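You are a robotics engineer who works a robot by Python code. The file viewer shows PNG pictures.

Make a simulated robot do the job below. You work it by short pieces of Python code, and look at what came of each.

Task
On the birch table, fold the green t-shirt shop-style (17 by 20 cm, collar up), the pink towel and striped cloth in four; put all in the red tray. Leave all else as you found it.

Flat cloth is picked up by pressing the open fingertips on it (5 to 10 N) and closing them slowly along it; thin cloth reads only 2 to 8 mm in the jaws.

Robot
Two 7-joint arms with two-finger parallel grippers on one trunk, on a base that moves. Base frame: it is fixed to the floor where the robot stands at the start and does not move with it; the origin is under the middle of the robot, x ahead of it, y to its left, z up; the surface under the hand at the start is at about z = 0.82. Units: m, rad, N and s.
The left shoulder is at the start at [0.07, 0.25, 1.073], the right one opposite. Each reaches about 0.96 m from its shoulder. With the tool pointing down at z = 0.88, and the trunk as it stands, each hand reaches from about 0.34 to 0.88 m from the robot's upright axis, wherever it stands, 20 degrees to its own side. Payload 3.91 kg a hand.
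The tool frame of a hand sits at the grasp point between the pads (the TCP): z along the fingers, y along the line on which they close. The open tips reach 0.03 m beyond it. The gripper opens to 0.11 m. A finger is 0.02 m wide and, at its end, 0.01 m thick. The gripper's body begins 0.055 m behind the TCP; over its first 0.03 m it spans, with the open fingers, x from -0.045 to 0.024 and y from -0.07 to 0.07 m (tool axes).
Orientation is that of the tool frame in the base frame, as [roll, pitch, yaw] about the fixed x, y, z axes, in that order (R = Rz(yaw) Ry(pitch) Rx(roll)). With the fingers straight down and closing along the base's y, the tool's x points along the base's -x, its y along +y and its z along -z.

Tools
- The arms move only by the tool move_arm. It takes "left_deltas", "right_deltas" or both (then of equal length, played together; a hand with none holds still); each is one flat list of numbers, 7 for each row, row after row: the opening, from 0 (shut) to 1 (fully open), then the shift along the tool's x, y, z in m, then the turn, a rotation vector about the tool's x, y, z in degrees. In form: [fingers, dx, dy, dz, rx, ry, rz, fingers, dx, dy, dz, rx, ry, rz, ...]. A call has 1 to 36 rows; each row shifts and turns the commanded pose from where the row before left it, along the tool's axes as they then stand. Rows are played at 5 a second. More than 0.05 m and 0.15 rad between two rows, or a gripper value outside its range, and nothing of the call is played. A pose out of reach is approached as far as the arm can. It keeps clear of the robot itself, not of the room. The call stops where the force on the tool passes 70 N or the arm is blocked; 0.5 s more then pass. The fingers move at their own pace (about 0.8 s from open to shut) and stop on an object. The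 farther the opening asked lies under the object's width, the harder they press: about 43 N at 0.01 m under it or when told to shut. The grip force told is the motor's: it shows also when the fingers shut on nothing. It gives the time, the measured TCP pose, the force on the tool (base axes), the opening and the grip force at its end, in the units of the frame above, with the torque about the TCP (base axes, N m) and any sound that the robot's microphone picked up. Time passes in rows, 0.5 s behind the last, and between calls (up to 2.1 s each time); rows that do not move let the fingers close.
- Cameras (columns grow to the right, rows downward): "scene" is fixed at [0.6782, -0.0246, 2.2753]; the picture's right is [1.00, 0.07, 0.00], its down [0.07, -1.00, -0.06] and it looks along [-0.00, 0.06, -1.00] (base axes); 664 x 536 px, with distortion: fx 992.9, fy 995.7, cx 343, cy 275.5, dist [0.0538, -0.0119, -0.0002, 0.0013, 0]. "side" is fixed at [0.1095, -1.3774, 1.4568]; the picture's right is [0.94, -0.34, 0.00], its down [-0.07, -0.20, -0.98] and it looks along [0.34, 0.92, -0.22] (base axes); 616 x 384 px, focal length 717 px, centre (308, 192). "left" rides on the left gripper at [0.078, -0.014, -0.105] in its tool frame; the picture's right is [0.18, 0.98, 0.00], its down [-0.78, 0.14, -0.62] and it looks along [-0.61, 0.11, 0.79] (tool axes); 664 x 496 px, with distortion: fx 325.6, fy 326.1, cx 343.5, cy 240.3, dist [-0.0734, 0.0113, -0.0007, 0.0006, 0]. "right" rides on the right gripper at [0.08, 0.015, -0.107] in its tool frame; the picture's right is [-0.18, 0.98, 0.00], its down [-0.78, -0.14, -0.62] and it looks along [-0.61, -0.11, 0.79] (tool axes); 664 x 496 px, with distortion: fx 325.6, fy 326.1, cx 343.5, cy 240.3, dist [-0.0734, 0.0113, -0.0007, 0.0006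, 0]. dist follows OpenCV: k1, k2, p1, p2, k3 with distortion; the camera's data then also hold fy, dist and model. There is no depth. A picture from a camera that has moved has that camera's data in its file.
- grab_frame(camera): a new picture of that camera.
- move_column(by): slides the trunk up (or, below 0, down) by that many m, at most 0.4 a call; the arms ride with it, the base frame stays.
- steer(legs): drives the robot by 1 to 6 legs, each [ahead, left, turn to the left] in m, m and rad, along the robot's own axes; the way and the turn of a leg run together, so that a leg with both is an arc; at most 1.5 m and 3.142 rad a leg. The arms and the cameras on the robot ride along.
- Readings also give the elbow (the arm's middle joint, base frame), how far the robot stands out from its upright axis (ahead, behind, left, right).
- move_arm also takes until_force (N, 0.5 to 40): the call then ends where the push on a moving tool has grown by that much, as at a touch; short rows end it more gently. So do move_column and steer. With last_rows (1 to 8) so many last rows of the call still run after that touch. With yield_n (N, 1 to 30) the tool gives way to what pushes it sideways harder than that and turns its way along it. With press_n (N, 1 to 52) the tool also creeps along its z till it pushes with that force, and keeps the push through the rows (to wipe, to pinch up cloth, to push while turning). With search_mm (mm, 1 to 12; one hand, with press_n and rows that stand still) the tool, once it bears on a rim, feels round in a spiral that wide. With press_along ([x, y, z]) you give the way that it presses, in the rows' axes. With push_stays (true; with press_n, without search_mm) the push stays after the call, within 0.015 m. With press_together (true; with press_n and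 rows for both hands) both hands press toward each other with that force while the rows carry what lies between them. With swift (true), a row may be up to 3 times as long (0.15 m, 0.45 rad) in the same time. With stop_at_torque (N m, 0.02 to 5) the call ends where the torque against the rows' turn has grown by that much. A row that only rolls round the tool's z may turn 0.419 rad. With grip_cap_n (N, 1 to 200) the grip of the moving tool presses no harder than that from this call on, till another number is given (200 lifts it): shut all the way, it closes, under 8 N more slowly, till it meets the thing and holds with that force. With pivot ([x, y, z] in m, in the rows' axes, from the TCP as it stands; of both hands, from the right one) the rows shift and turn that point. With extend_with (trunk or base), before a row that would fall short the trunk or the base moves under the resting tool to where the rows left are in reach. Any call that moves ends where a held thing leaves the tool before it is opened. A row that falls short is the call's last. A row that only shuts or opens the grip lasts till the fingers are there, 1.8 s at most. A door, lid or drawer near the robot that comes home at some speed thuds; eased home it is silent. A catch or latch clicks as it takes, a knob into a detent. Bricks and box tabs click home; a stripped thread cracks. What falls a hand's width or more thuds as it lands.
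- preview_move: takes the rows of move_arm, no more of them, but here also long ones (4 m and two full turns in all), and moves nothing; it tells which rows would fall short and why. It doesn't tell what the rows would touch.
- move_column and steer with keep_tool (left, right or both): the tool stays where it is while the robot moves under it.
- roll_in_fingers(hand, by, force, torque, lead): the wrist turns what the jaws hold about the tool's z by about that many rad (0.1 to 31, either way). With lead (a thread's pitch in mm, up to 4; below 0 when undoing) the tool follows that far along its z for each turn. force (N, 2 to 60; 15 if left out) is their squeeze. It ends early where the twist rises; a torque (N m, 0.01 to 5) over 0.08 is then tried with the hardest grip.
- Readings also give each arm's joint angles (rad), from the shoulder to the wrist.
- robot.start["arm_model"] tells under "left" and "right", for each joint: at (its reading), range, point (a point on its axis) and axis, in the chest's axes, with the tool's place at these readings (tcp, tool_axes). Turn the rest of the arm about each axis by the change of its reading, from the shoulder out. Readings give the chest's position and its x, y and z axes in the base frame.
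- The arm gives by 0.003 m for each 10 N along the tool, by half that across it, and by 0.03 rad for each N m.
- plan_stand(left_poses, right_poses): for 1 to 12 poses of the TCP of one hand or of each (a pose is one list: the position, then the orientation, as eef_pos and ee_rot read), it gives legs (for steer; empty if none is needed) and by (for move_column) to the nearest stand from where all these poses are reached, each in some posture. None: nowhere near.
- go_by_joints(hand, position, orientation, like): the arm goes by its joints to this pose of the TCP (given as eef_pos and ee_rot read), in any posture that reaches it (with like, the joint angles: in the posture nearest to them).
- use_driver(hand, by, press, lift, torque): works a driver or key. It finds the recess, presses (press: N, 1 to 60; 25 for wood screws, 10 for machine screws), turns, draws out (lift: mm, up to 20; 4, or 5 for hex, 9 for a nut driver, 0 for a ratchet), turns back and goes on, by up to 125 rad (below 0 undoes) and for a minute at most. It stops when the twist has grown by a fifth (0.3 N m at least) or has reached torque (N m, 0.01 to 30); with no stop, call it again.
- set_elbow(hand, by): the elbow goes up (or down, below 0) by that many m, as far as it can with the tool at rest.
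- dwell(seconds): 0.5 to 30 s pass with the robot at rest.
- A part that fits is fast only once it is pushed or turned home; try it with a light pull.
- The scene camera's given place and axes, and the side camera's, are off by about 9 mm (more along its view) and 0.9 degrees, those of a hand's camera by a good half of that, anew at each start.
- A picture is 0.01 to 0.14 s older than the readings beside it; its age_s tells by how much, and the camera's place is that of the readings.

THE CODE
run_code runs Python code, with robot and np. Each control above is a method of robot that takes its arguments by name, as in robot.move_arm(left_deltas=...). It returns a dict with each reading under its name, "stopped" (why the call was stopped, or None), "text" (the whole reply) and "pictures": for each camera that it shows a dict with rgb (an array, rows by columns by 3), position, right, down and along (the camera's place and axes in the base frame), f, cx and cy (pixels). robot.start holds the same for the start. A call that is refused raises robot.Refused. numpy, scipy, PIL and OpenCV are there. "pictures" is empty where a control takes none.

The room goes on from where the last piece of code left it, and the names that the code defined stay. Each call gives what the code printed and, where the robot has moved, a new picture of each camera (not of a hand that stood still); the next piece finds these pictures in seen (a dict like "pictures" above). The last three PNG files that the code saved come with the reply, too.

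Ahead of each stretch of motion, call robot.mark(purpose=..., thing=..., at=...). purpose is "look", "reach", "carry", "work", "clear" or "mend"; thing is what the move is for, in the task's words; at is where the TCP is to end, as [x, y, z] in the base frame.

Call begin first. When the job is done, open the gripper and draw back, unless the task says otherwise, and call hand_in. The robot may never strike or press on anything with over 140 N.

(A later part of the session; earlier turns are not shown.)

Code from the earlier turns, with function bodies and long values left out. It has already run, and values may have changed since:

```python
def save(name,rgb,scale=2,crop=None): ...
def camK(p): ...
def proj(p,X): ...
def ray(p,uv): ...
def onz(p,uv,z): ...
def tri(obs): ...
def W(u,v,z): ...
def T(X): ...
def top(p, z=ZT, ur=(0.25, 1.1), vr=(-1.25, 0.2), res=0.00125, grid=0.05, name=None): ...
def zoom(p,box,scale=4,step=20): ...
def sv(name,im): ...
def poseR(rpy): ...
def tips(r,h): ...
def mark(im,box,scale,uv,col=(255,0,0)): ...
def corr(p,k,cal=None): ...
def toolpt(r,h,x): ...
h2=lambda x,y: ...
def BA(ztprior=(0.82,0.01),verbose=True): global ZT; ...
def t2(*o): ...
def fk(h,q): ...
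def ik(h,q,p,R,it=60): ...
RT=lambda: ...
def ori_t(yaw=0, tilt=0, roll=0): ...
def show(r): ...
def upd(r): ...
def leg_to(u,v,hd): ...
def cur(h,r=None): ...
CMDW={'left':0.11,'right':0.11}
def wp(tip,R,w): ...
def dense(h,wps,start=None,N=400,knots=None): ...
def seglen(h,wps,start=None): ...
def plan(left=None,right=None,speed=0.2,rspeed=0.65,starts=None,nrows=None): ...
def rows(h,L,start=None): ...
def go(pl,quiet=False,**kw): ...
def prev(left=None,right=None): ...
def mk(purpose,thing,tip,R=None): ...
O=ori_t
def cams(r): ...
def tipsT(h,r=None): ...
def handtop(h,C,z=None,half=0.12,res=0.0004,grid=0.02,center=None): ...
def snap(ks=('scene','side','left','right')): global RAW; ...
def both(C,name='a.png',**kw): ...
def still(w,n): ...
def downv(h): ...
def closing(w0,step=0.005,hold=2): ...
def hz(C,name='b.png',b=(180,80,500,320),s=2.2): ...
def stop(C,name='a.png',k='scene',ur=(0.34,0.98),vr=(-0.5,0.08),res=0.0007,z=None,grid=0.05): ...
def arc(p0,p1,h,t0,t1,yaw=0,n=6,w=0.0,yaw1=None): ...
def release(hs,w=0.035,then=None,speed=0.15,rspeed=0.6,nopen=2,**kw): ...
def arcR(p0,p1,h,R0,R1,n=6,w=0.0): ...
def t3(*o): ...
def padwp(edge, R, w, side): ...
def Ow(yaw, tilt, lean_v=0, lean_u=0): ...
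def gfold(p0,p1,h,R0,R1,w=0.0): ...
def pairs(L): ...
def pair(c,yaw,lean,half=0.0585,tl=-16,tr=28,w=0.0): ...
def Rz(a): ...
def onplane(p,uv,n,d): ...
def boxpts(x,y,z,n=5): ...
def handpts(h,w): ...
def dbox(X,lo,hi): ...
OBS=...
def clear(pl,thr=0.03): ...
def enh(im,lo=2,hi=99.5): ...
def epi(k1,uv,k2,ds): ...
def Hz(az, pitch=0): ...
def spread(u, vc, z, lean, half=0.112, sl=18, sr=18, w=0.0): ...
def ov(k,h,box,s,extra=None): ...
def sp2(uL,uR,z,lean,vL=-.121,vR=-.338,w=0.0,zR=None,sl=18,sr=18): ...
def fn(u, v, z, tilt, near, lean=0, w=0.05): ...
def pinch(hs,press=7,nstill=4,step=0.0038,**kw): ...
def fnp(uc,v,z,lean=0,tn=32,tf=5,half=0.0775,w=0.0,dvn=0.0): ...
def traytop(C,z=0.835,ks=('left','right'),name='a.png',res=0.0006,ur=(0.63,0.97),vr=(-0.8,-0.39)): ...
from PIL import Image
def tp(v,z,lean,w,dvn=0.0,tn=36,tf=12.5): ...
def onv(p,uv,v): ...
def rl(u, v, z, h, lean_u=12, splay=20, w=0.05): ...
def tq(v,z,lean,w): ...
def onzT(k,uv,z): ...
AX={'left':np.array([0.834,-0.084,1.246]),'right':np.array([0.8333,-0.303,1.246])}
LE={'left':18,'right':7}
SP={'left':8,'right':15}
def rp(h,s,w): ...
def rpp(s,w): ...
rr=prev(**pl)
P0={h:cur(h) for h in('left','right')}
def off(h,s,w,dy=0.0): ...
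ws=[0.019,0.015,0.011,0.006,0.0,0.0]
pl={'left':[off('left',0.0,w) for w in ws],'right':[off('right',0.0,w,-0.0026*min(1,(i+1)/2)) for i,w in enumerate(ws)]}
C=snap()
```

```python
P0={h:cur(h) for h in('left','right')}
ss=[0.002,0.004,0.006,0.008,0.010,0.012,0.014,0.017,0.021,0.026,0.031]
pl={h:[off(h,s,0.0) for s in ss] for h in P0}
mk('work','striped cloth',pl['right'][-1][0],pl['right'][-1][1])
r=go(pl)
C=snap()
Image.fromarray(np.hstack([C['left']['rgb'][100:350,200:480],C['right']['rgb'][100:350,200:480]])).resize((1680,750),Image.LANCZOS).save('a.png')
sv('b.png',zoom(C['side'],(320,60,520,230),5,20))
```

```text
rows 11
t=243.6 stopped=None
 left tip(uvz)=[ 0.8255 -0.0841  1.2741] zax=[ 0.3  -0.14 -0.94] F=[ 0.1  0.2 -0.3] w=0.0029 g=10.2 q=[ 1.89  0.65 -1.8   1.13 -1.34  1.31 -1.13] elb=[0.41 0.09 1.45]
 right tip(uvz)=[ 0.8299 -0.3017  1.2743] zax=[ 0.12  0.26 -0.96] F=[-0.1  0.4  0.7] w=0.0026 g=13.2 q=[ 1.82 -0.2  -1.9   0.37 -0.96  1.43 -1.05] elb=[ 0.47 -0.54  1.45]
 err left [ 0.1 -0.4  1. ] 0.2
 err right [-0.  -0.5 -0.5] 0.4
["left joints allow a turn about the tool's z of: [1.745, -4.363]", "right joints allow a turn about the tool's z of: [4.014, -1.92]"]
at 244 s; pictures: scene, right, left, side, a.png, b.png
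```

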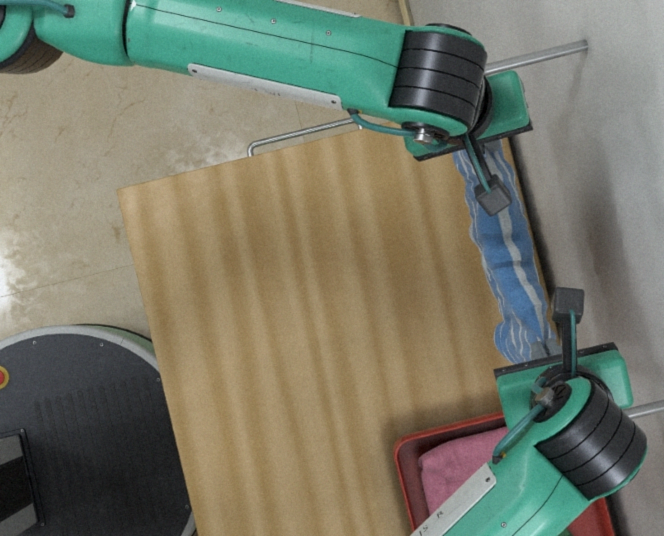

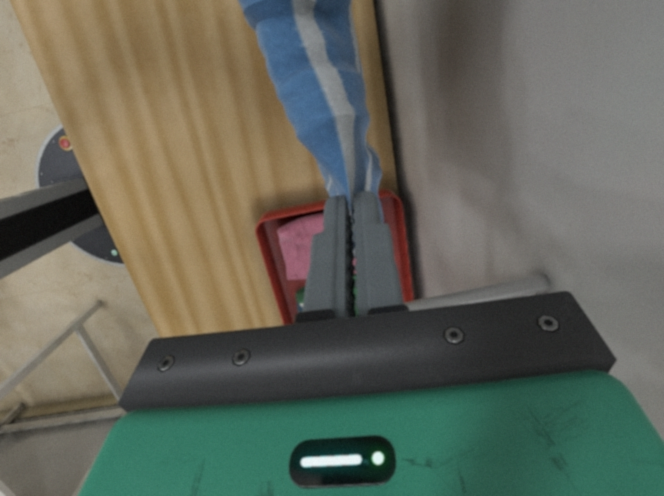

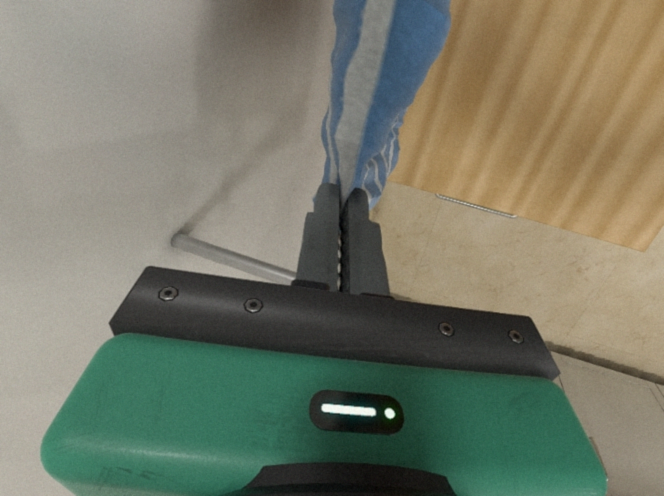

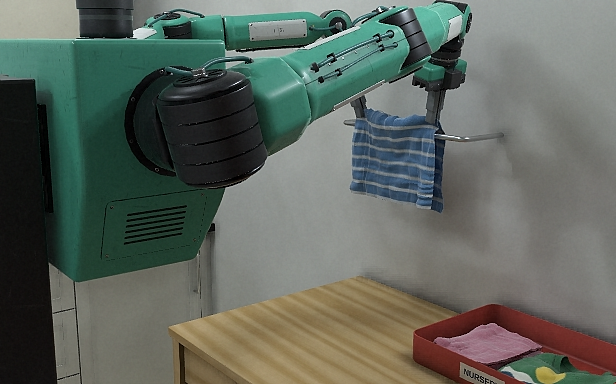

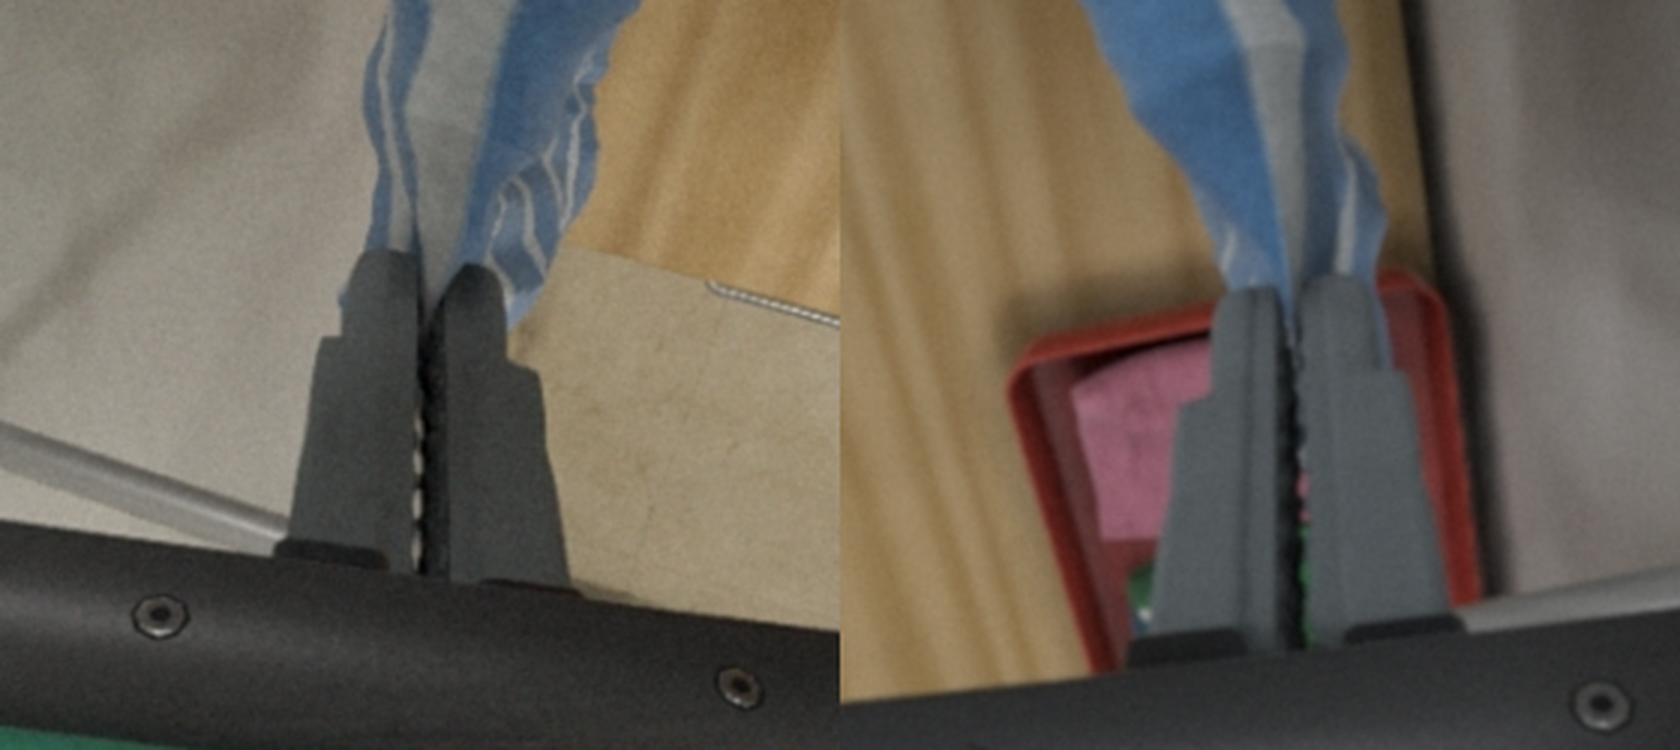

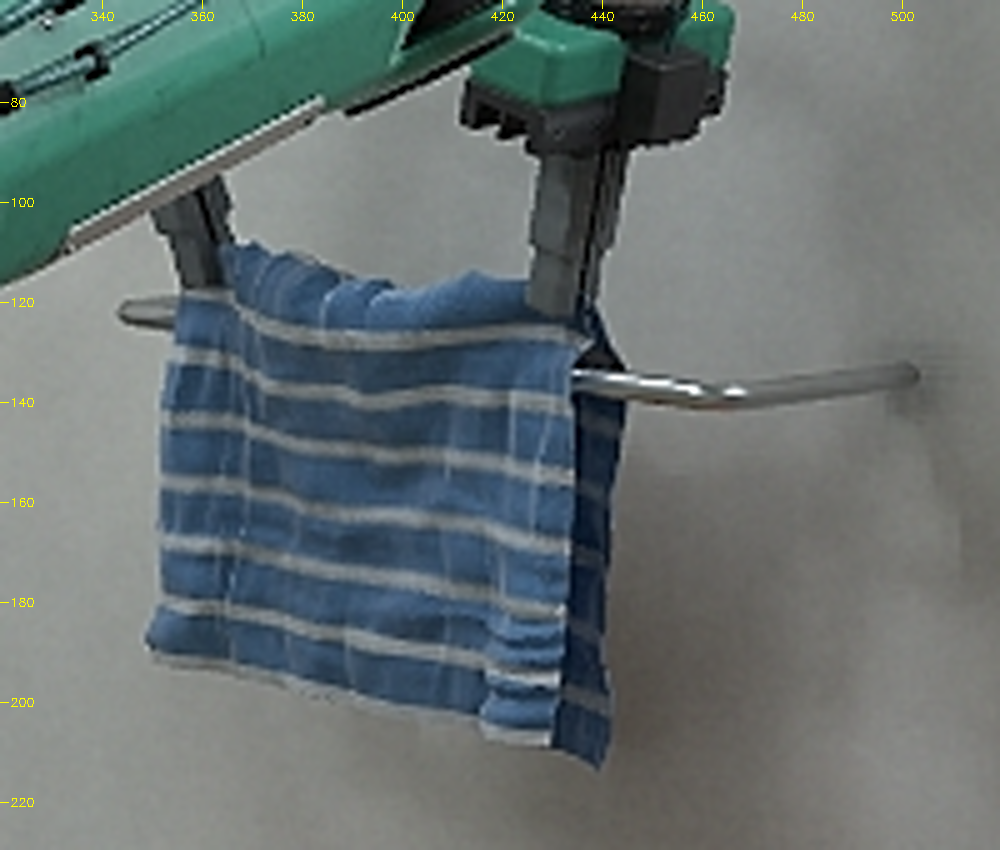

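```python
def sp3(u,vc,z,half,leL,leR=None,w=0.0):
    leR=leL if leR is None else leR
    return rl(u,vc+half,z,'left',leL,SP['left'],w),rl(u,vc-half,z,'right',leR,SP['right'],w)
seqA=[sp3(0.802,-0.193,1.345,0.1115,17,12),sp3(0.748,-0.198,1.415,0.114,14),sp3(0.66,-0.218,1.425,0.1145,10),sp3(0.55,-0.245,1.385,0.1145,5),sp3(0.465,-0.258,1.355,0.1145,0)]
pl=plan(**pairs(seqA),speed=0.17);clear(pl,0.03);print(len(pl['left']))
rr=prev(**pl)
ex=seqA+[sp3(0.46,-0.258,1.04+.28,0.1145,-3),sp3(0.54,-0.258,0.945+.28,0.1145,-12),sp3(0.645,-0.258,0.838+.28,0.1145,-20),sp3(0.66,-0.258,0.90+.28,0.1145,-10)]
ex+=[(wp((0.50,-0.20,0.95+.28),Ow(135,-15,0,15),0.04),wp((0.66,-0.33,0.95+.28),O(-45,0),0.04)),fnp(0.555,-0.258,0.83+.28,0,30,5,0.085,0.04),fnp(0.555,-0.258,1.0+.28,0,30,5,0.085,0.0)]
rr=prev(**pairs(ex))
```

```text
left {'cloth': (0.023, 0)}
right {'cloth': (0.023, 0)}
hands 0.069 0
16
every row is in reach
every row is in reach
at 244 s; pictures: scene, side
```

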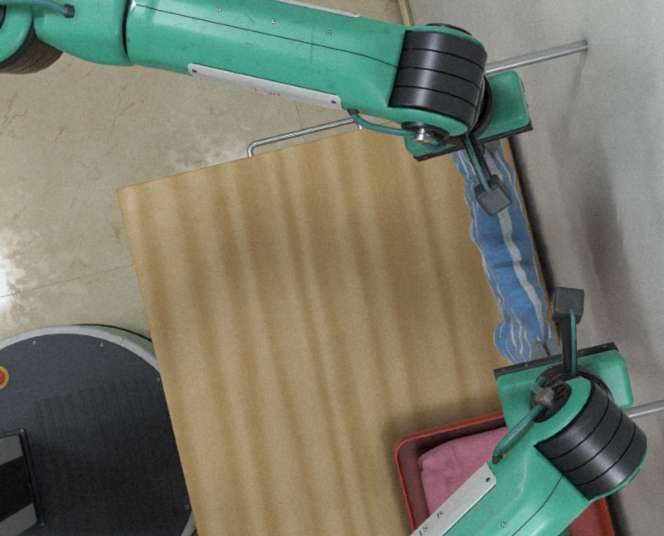

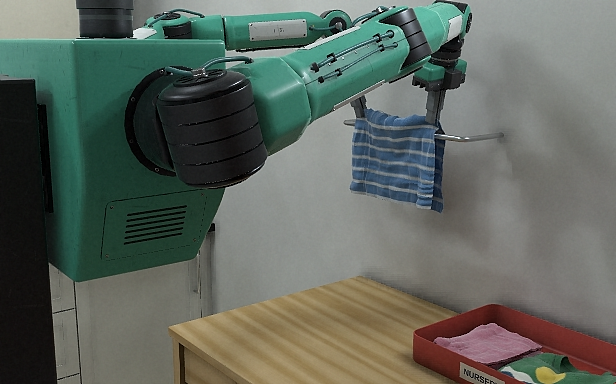

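```python
mk('carry','striped cloth',seqA[-1][1][0],seqA[-1][1][1])
r=go(pl,grip_cap_n=200)
del OBS['cloth']
C=snap()
Image.fromarray(np.hstack([C['left']['rgb'],C['right']['rgb']])).resize((1992,744),Image.LANCZOS).save('a.png')
sv('b.png',zoom(C['side'],(160,40,400,240),5,20))
```

```text
rows 16
t=248.2 stopped=None
 left tip(uvz)=[ 0.4642 -0.1429  1.3538] zax=[ 0.01 -0.14 -0.99] F=[-0.1 -0.2 -0.1] w=0.0029 g=10.2 q=[ 2.26  1.03 -1.74  2.09 -0.99  1.64 -0.47] elb=[0.28 0.2  1.49]
 right tip(uvz)=[ 0.461  -0.3738  1.3546] zax=[ 0.    0.26 -0.97] F=[-0.2  0.2  0.2] w=0.0022 g=42.8 q=[ 2.38  0.43 -1.87  1.95 -0.8   1.15 -0.26] elb=[ 0.35 -0.78  1.62]
 err left [-0.8  0.6 -1.2] 0.4
 err right [-4.  -1.3 -0.4] 0.1
["left joints allow a turn about the tool's z of: [2.618, -3.84]", "right joints allow a turn about the tool's z of: [4.014, -2.967]"]
at 249 s; pictures: scene, right, left, side, a.png, b.png
```

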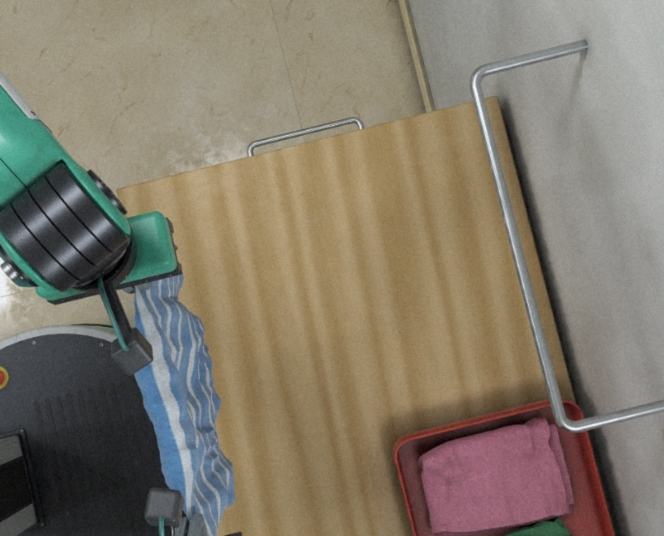

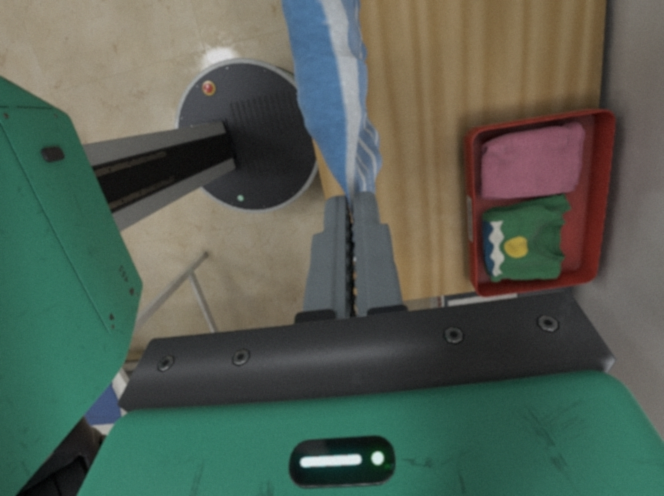

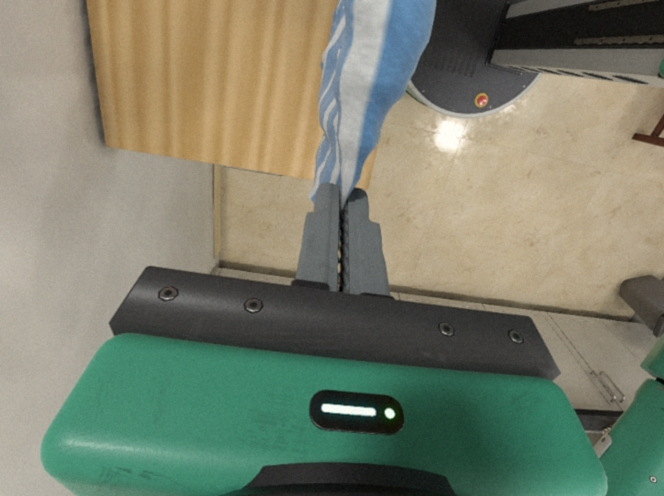

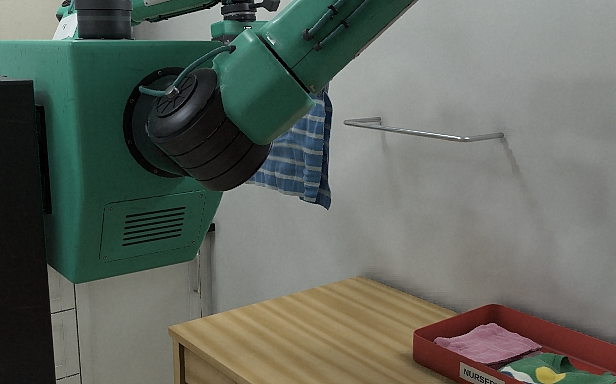

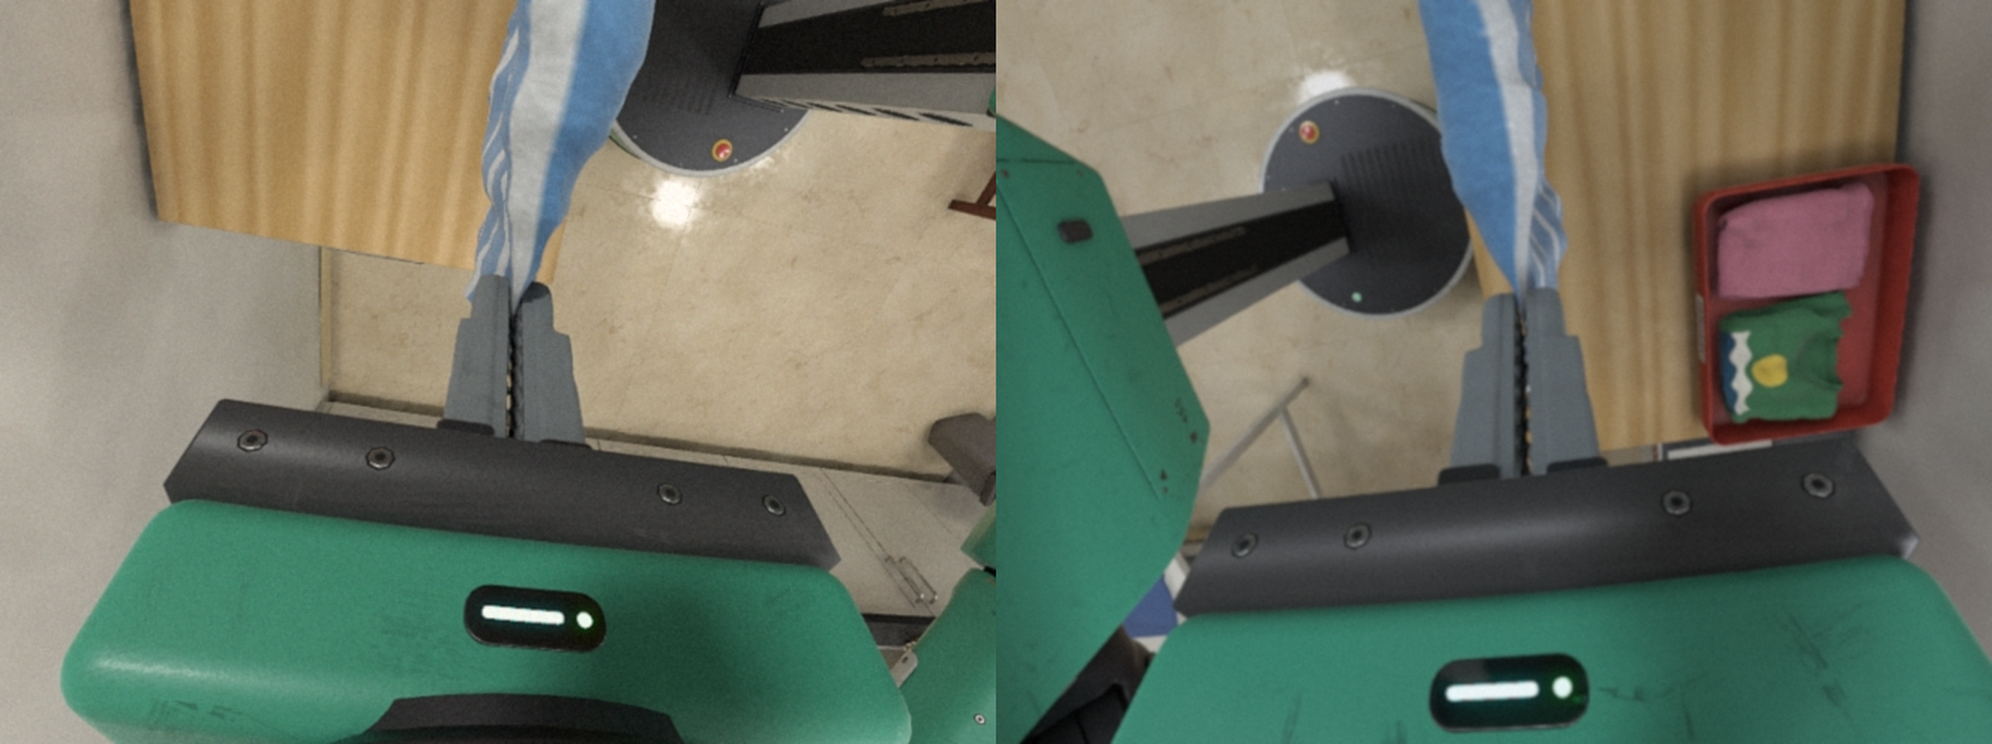

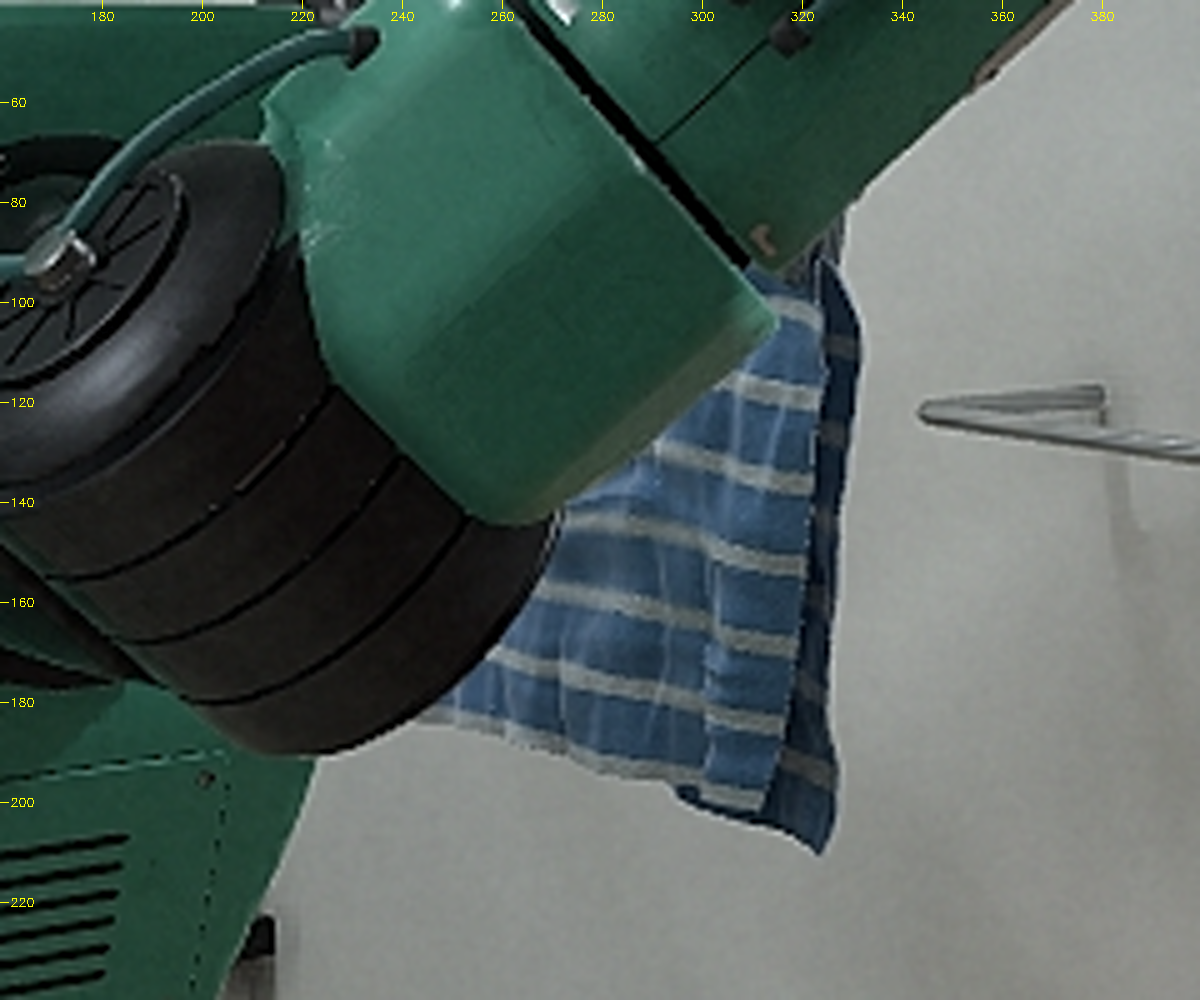

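```python
vc=-0.258
mk('carry','striped cloth',(0.461,-0.374,1.075),cur('right')[1])
r=upd(robot.move_column(by=-0.28));show(r)
hw=0.1152
seqB=[sp3(0.452,vc,1.048,hw,-2),sp3(0.466,vc,1.018,hw,-5),sp3(0.503,vc,0.988,hw,-9),sp3(0.555,vc,0.942,hw,-14),sp3(0.61,vc,0.885,hw,-20),sp3(0.648,vc,0.840,hw,-24)]
pl=plan(**pairs(seqB),speed=0.13);clear(pl,0.04);print(len(pl['left']))
rr=prev(**pl)
C=snap()
sv('b.png',zoom(C['side'],(180,180,420,384),5,20))
```

```text
t=252.6 stopped=None
 left tip(uvz)=[ 0.4641 -0.1425  1.0745] zax=[ 0.01 -0.14 -0.99] F=[ 0.  -0.2 -0.3] w=0.0029 g=10.9 q=[ 2.28  1.03 -1.76  2.09 -0.99  1.63 -0.48] elb=[0.27 0.2  1.21]
 right tip(uvz)=[ 0.4611 -0.3737  1.0759] zax=[ 0.    0.26 -0.97] F=[-0.5 -0.2  0.4] w=0.0022 g=42.8 q=[ 2.38  0.43 -1.87  1.95 -0.8   1.15 -0.26] elb=[ 0.36 -0.79  1.34]
left {}
right {'trayN': (0.012, 14), 'trayL': (0.006, 14), 'table(body)': (0.038, 14)}
hands 0.081 1
15
every row is in reach
at 253 s; pictures: scene, right, left, side, b.png
```

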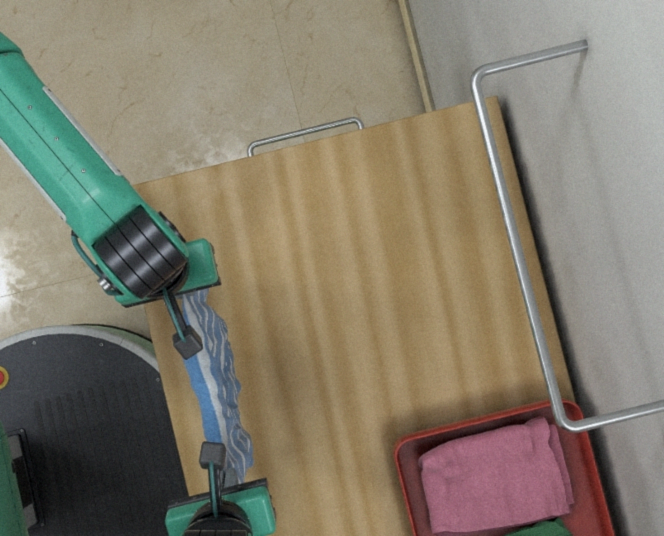

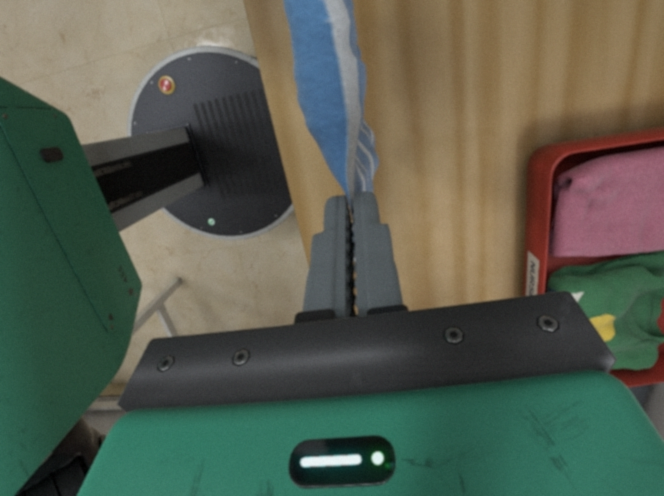

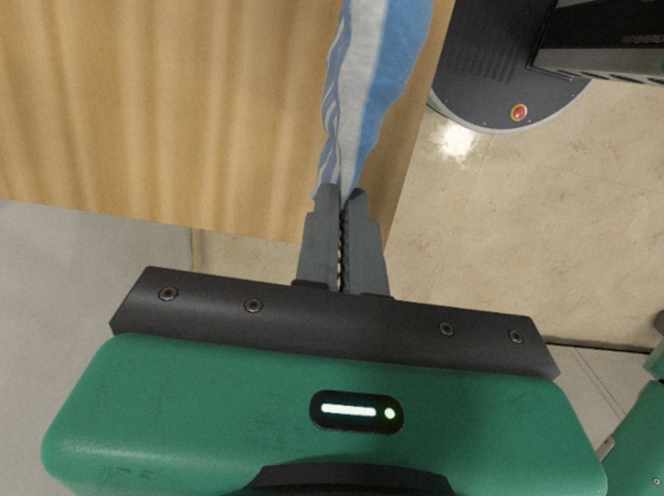

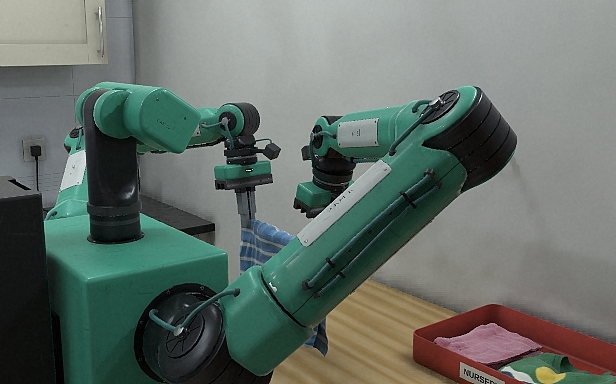

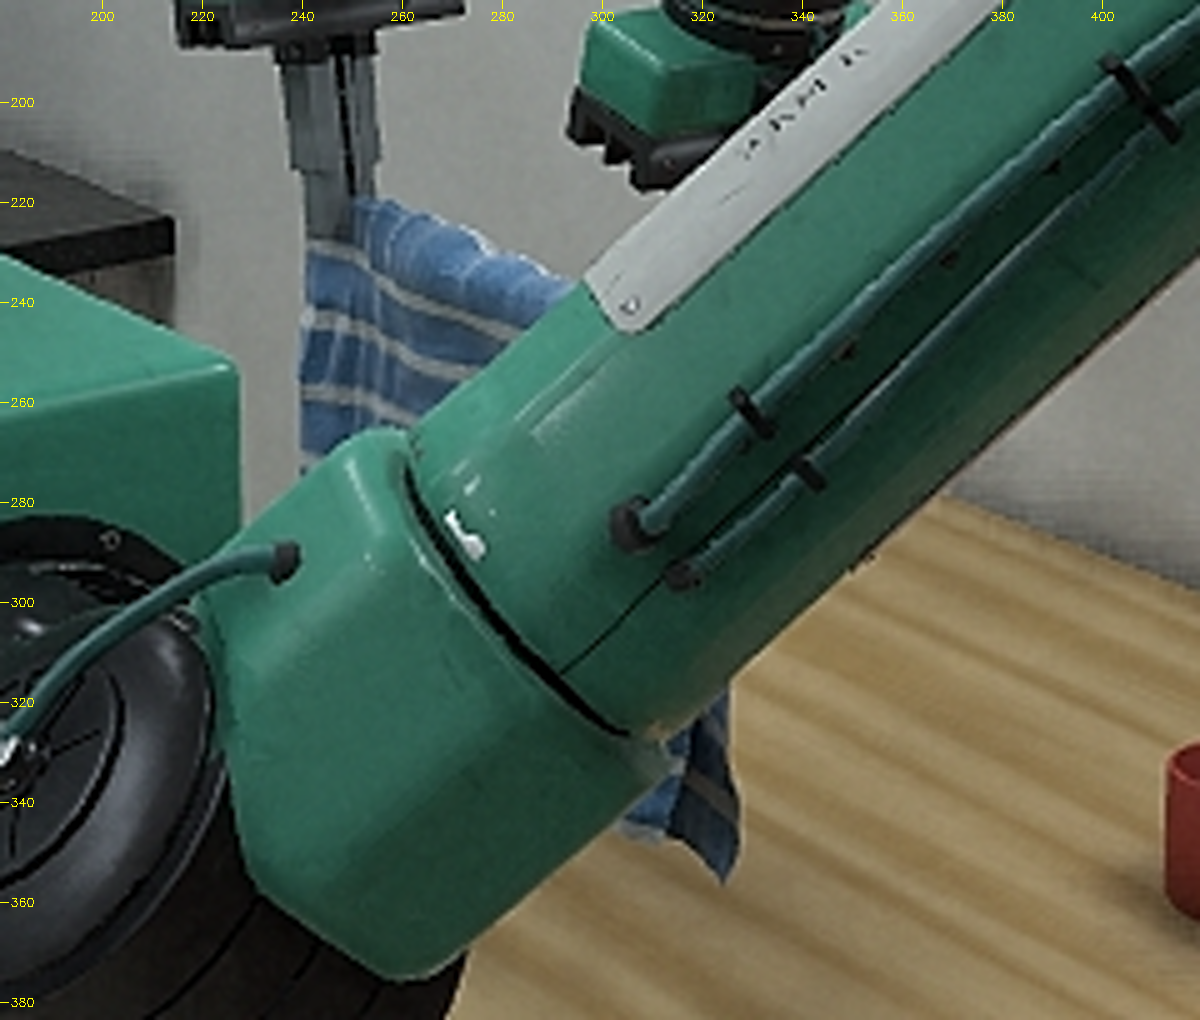

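```python
vc=-0.228
seqB=[sp3(0.456,-0.243,1.05,hw,-2),sp3(0.472,-0.231,1.020,hw,-5),sp3(0.513,vc,0.994,hw,-9),sp3(0.568,vc,0.948,hw,-13),sp3(0.626,vc,0.888,hw,-17),sp3(0.668,vc,0.840,hw,-20)]
pl=plan(**pairs(seqB),speed=0.13);clear(pl,0.04);print(len(pl['left']))
rr=prev(**pl)
if 'every row' in rr['text']:
    mk('work','striped cloth',seqB[-1][1][0],seqB[-1][1][1])
    r=go(pl)
C=snap()
stop(C,name='a.png',ur=(0.36,0.80),vr=(-0.45,-0.02),res=0.0005,z=0.825)
sv('b.png',zoom(C['side'],(220,220,460,384),5,20))
```

```text
left {}
right {'trayN': (0.035, 14), 'trayL': (0.006, 14)}
hands 0.081 1
15
every row is in reach
rows 15
t=256.1 stopped=None
 left tip(uvz)=[ 0.6675 -0.1136  0.8382] zax=[-0.34 -0.14 -0.93] F=[ 0.1 -0.3  0.2] w=0.0029 g=11.1 q=[ 1.73  0.67 -1.93  1.28 -1.07  1.58 -1.  ] elb=[0.42 0.1  1.12]
 right tip(uvz)=[ 0.6681 -0.3444  0.8388] zax=[-0.33  0.26 -0.91] F=[-0.1  0.   0.4] w=0.0022 g=43.1 q=[ 1.74  0.12 -2.    1.08 -0.78  1.34 -0.76] elb=[ 0.49 -0.66  1.13]
 err left [-0.5 -0.8 -1.8] 0.4
 err right [ 0.1 -1.2 -1.2] 0.1
["left joints allow a turn about the tool's z of: [1.92, -4.189]", "right joints allow a turn about the tool's z of: [4.014, -2.269]"]
at 256 s; pictures: scene, right, left, side, a.png, b.png
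```

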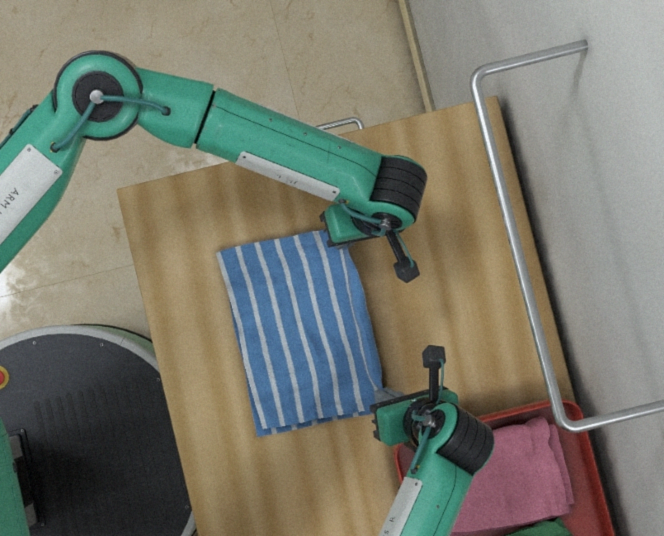

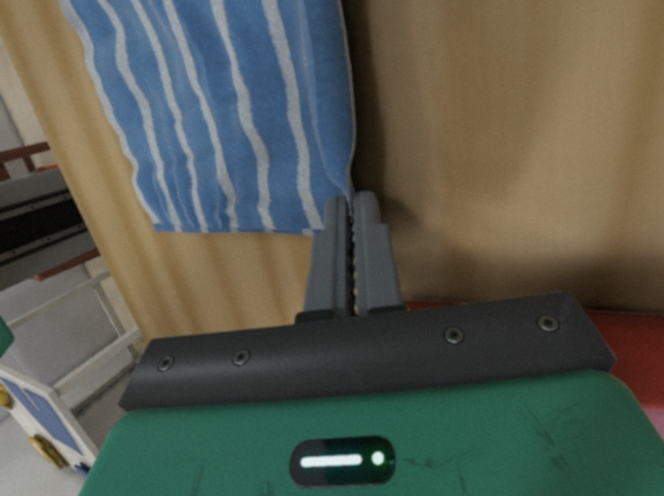

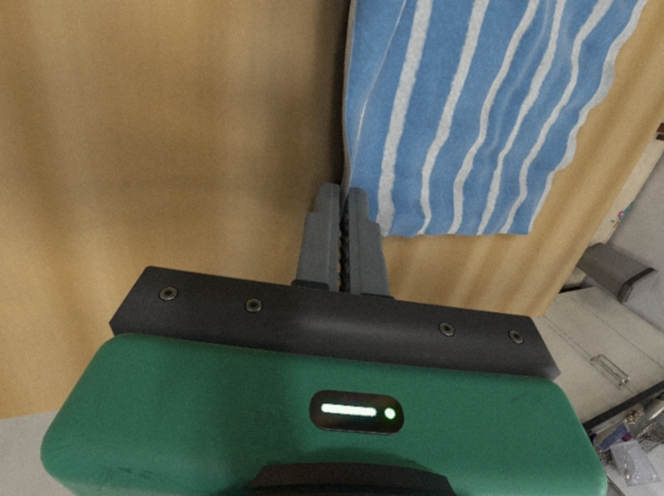

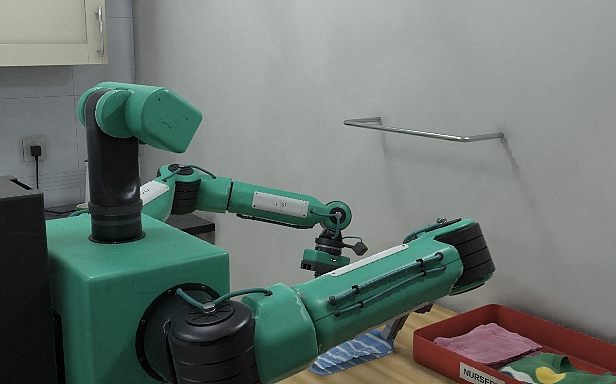

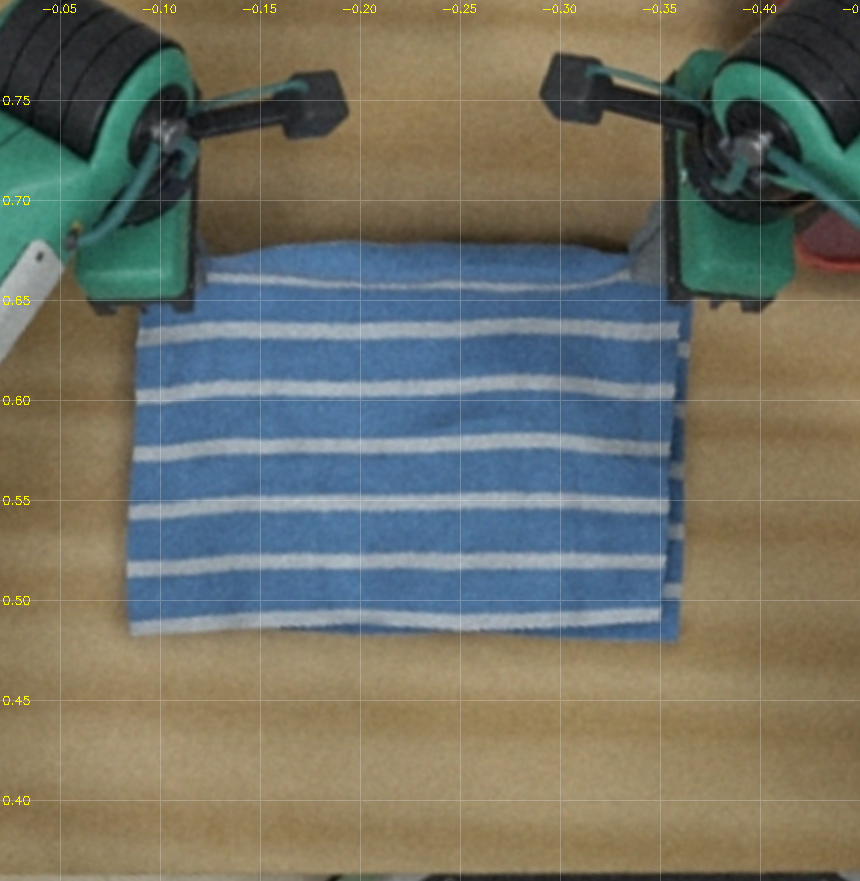

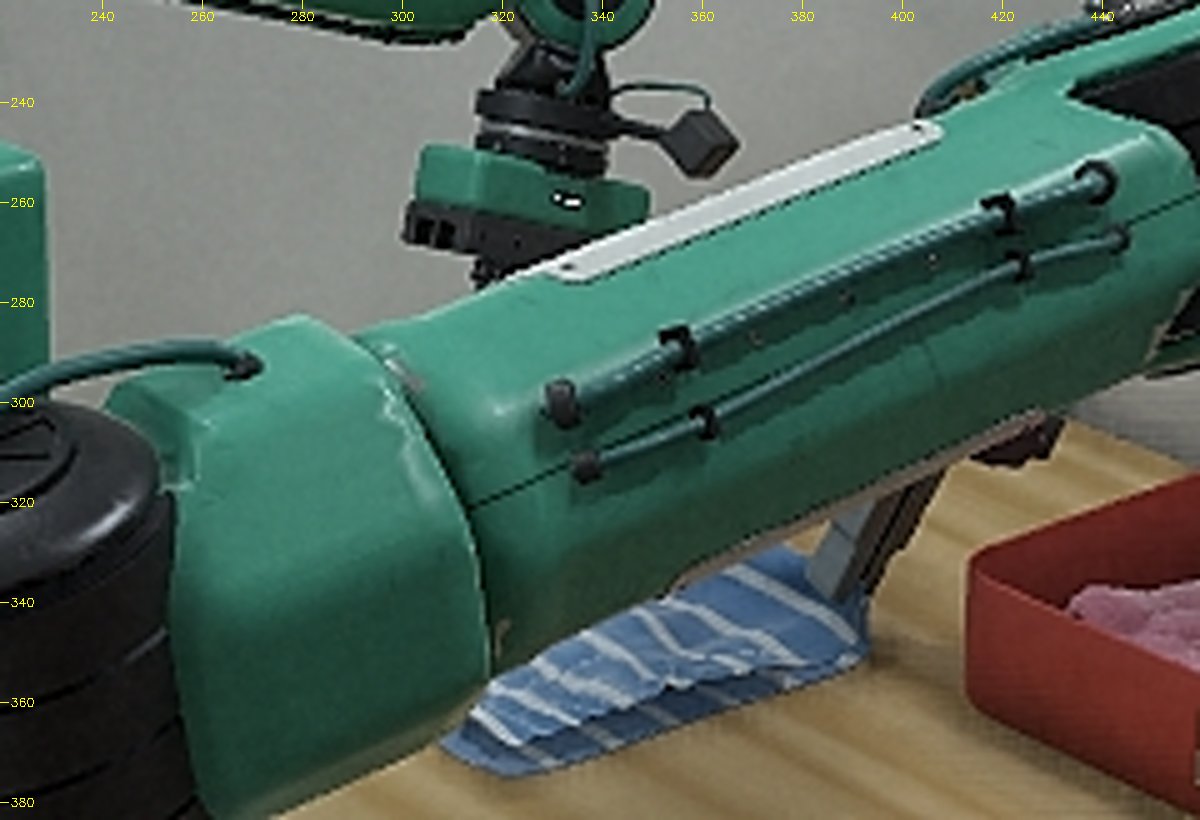

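```python
rel=[sp3(0.676,vc,0.840,hw,-16,w=0.022),sp3(0.688,vc,0.856,hw,-10,w=0.028),sp3(0.695,vc,0.885,hw,-4,w=0.032)]
pl1=plan(**pairs(rel),speed=0.06,rspeed=0.4);clear(pl1,0.03)
uc2,hf2=0.589,0.084
def sq(u,v,z,lean,w,dvn=0.008,tn=30,tf=12): return fnp(u,v,z,lean,tn,tf,hf2,w,dvn)
mid=(wp((0.585,-0.12,0.915),Ow(130,-12,0,14),0.036),wp((0.69,-0.31,0.92),Ow(-48,-4,5,6),0.036))
end=sq(uc2,-0.217,0.862,0,0.036)
st={h:pl1[h][-1][:2] for h in pl1}
sav=dict(CMDW);CMDW.update(left=0.032,right=0.032)
pl2=plan(**pairs([mid,end]),speed=0.22,rspeed=0.68,starts=st);CMDW.update(sav)
clear(pl2,0.05)
PL={h:pl1[h][:-1]+pl2[h] for h in pl1};print(len(pl1['left']),len(PL['left']))
r=prev(**PL)
```

```text
left {}
right {'trayL': (0.008, 0)}
hands 0.081 1
left {}
right {}
hands 0.015 11
7 20
every row is in reach
at 256 s; pictures: scene, side
```

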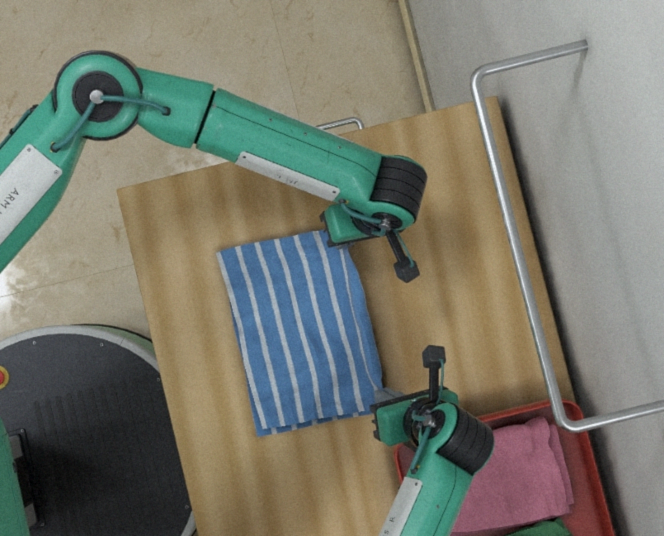

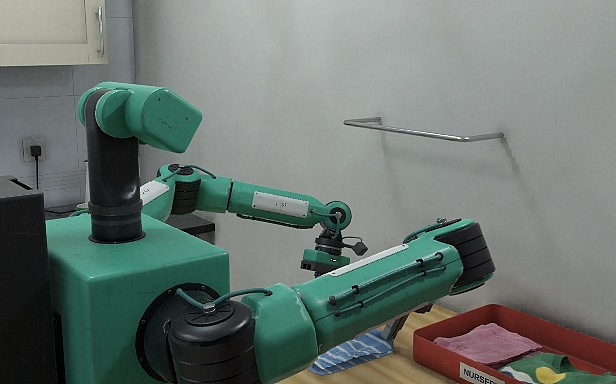

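```python
mk('clear','striped cloth',rel[-1][1][0],rel[-1][1][1])
r=go(pl1)
C=snap()
stop(C,name='a.png',ur=(0.42,0.78),vr=(-0.42,-0.04),res=0.0004,z=0.828,grid=0.02)
sv('b.png',zoom(C['side'],(220,220,460,384),5,20))
```

```text
rows 7
t=257.9 stopped=None
 left tip(uvz)=[ 0.6948 -0.1134  0.8849] zax=[-0.07 -0.14 -0.99] F=[-0.1 -0.1 -0.3] w=0.0317 g=0.1 q=[ 1.84  0.74 -1.92  1.43 -1.2   1.41 -0.94] elb=[0.4  0.12 1.15]
 right tip(uvz)=[ 0.6952 -0.3432  0.8844] zax=[-0.07  0.26 -0.96] F=[-0.1 -0.4  0.2] w=0.0304 g=0.0 q=[ 1.88  0.16 -2.03  1.23 -0.9   1.15 -0.71] elb=[ 0.48 -0.68  1.19]
 err left [-0.2 -0.6 -0.1] 0.1
 err right [ 0.2  0.  -0.6] 0.2
["left joints allow a turn about the tool's z of: [2.094, -4.189]", "right joints allow a turn about the tool's z of: [4.014, -2.443]"]
at 258 s; pictures: scene, right, left, side, a.png, b.png
```

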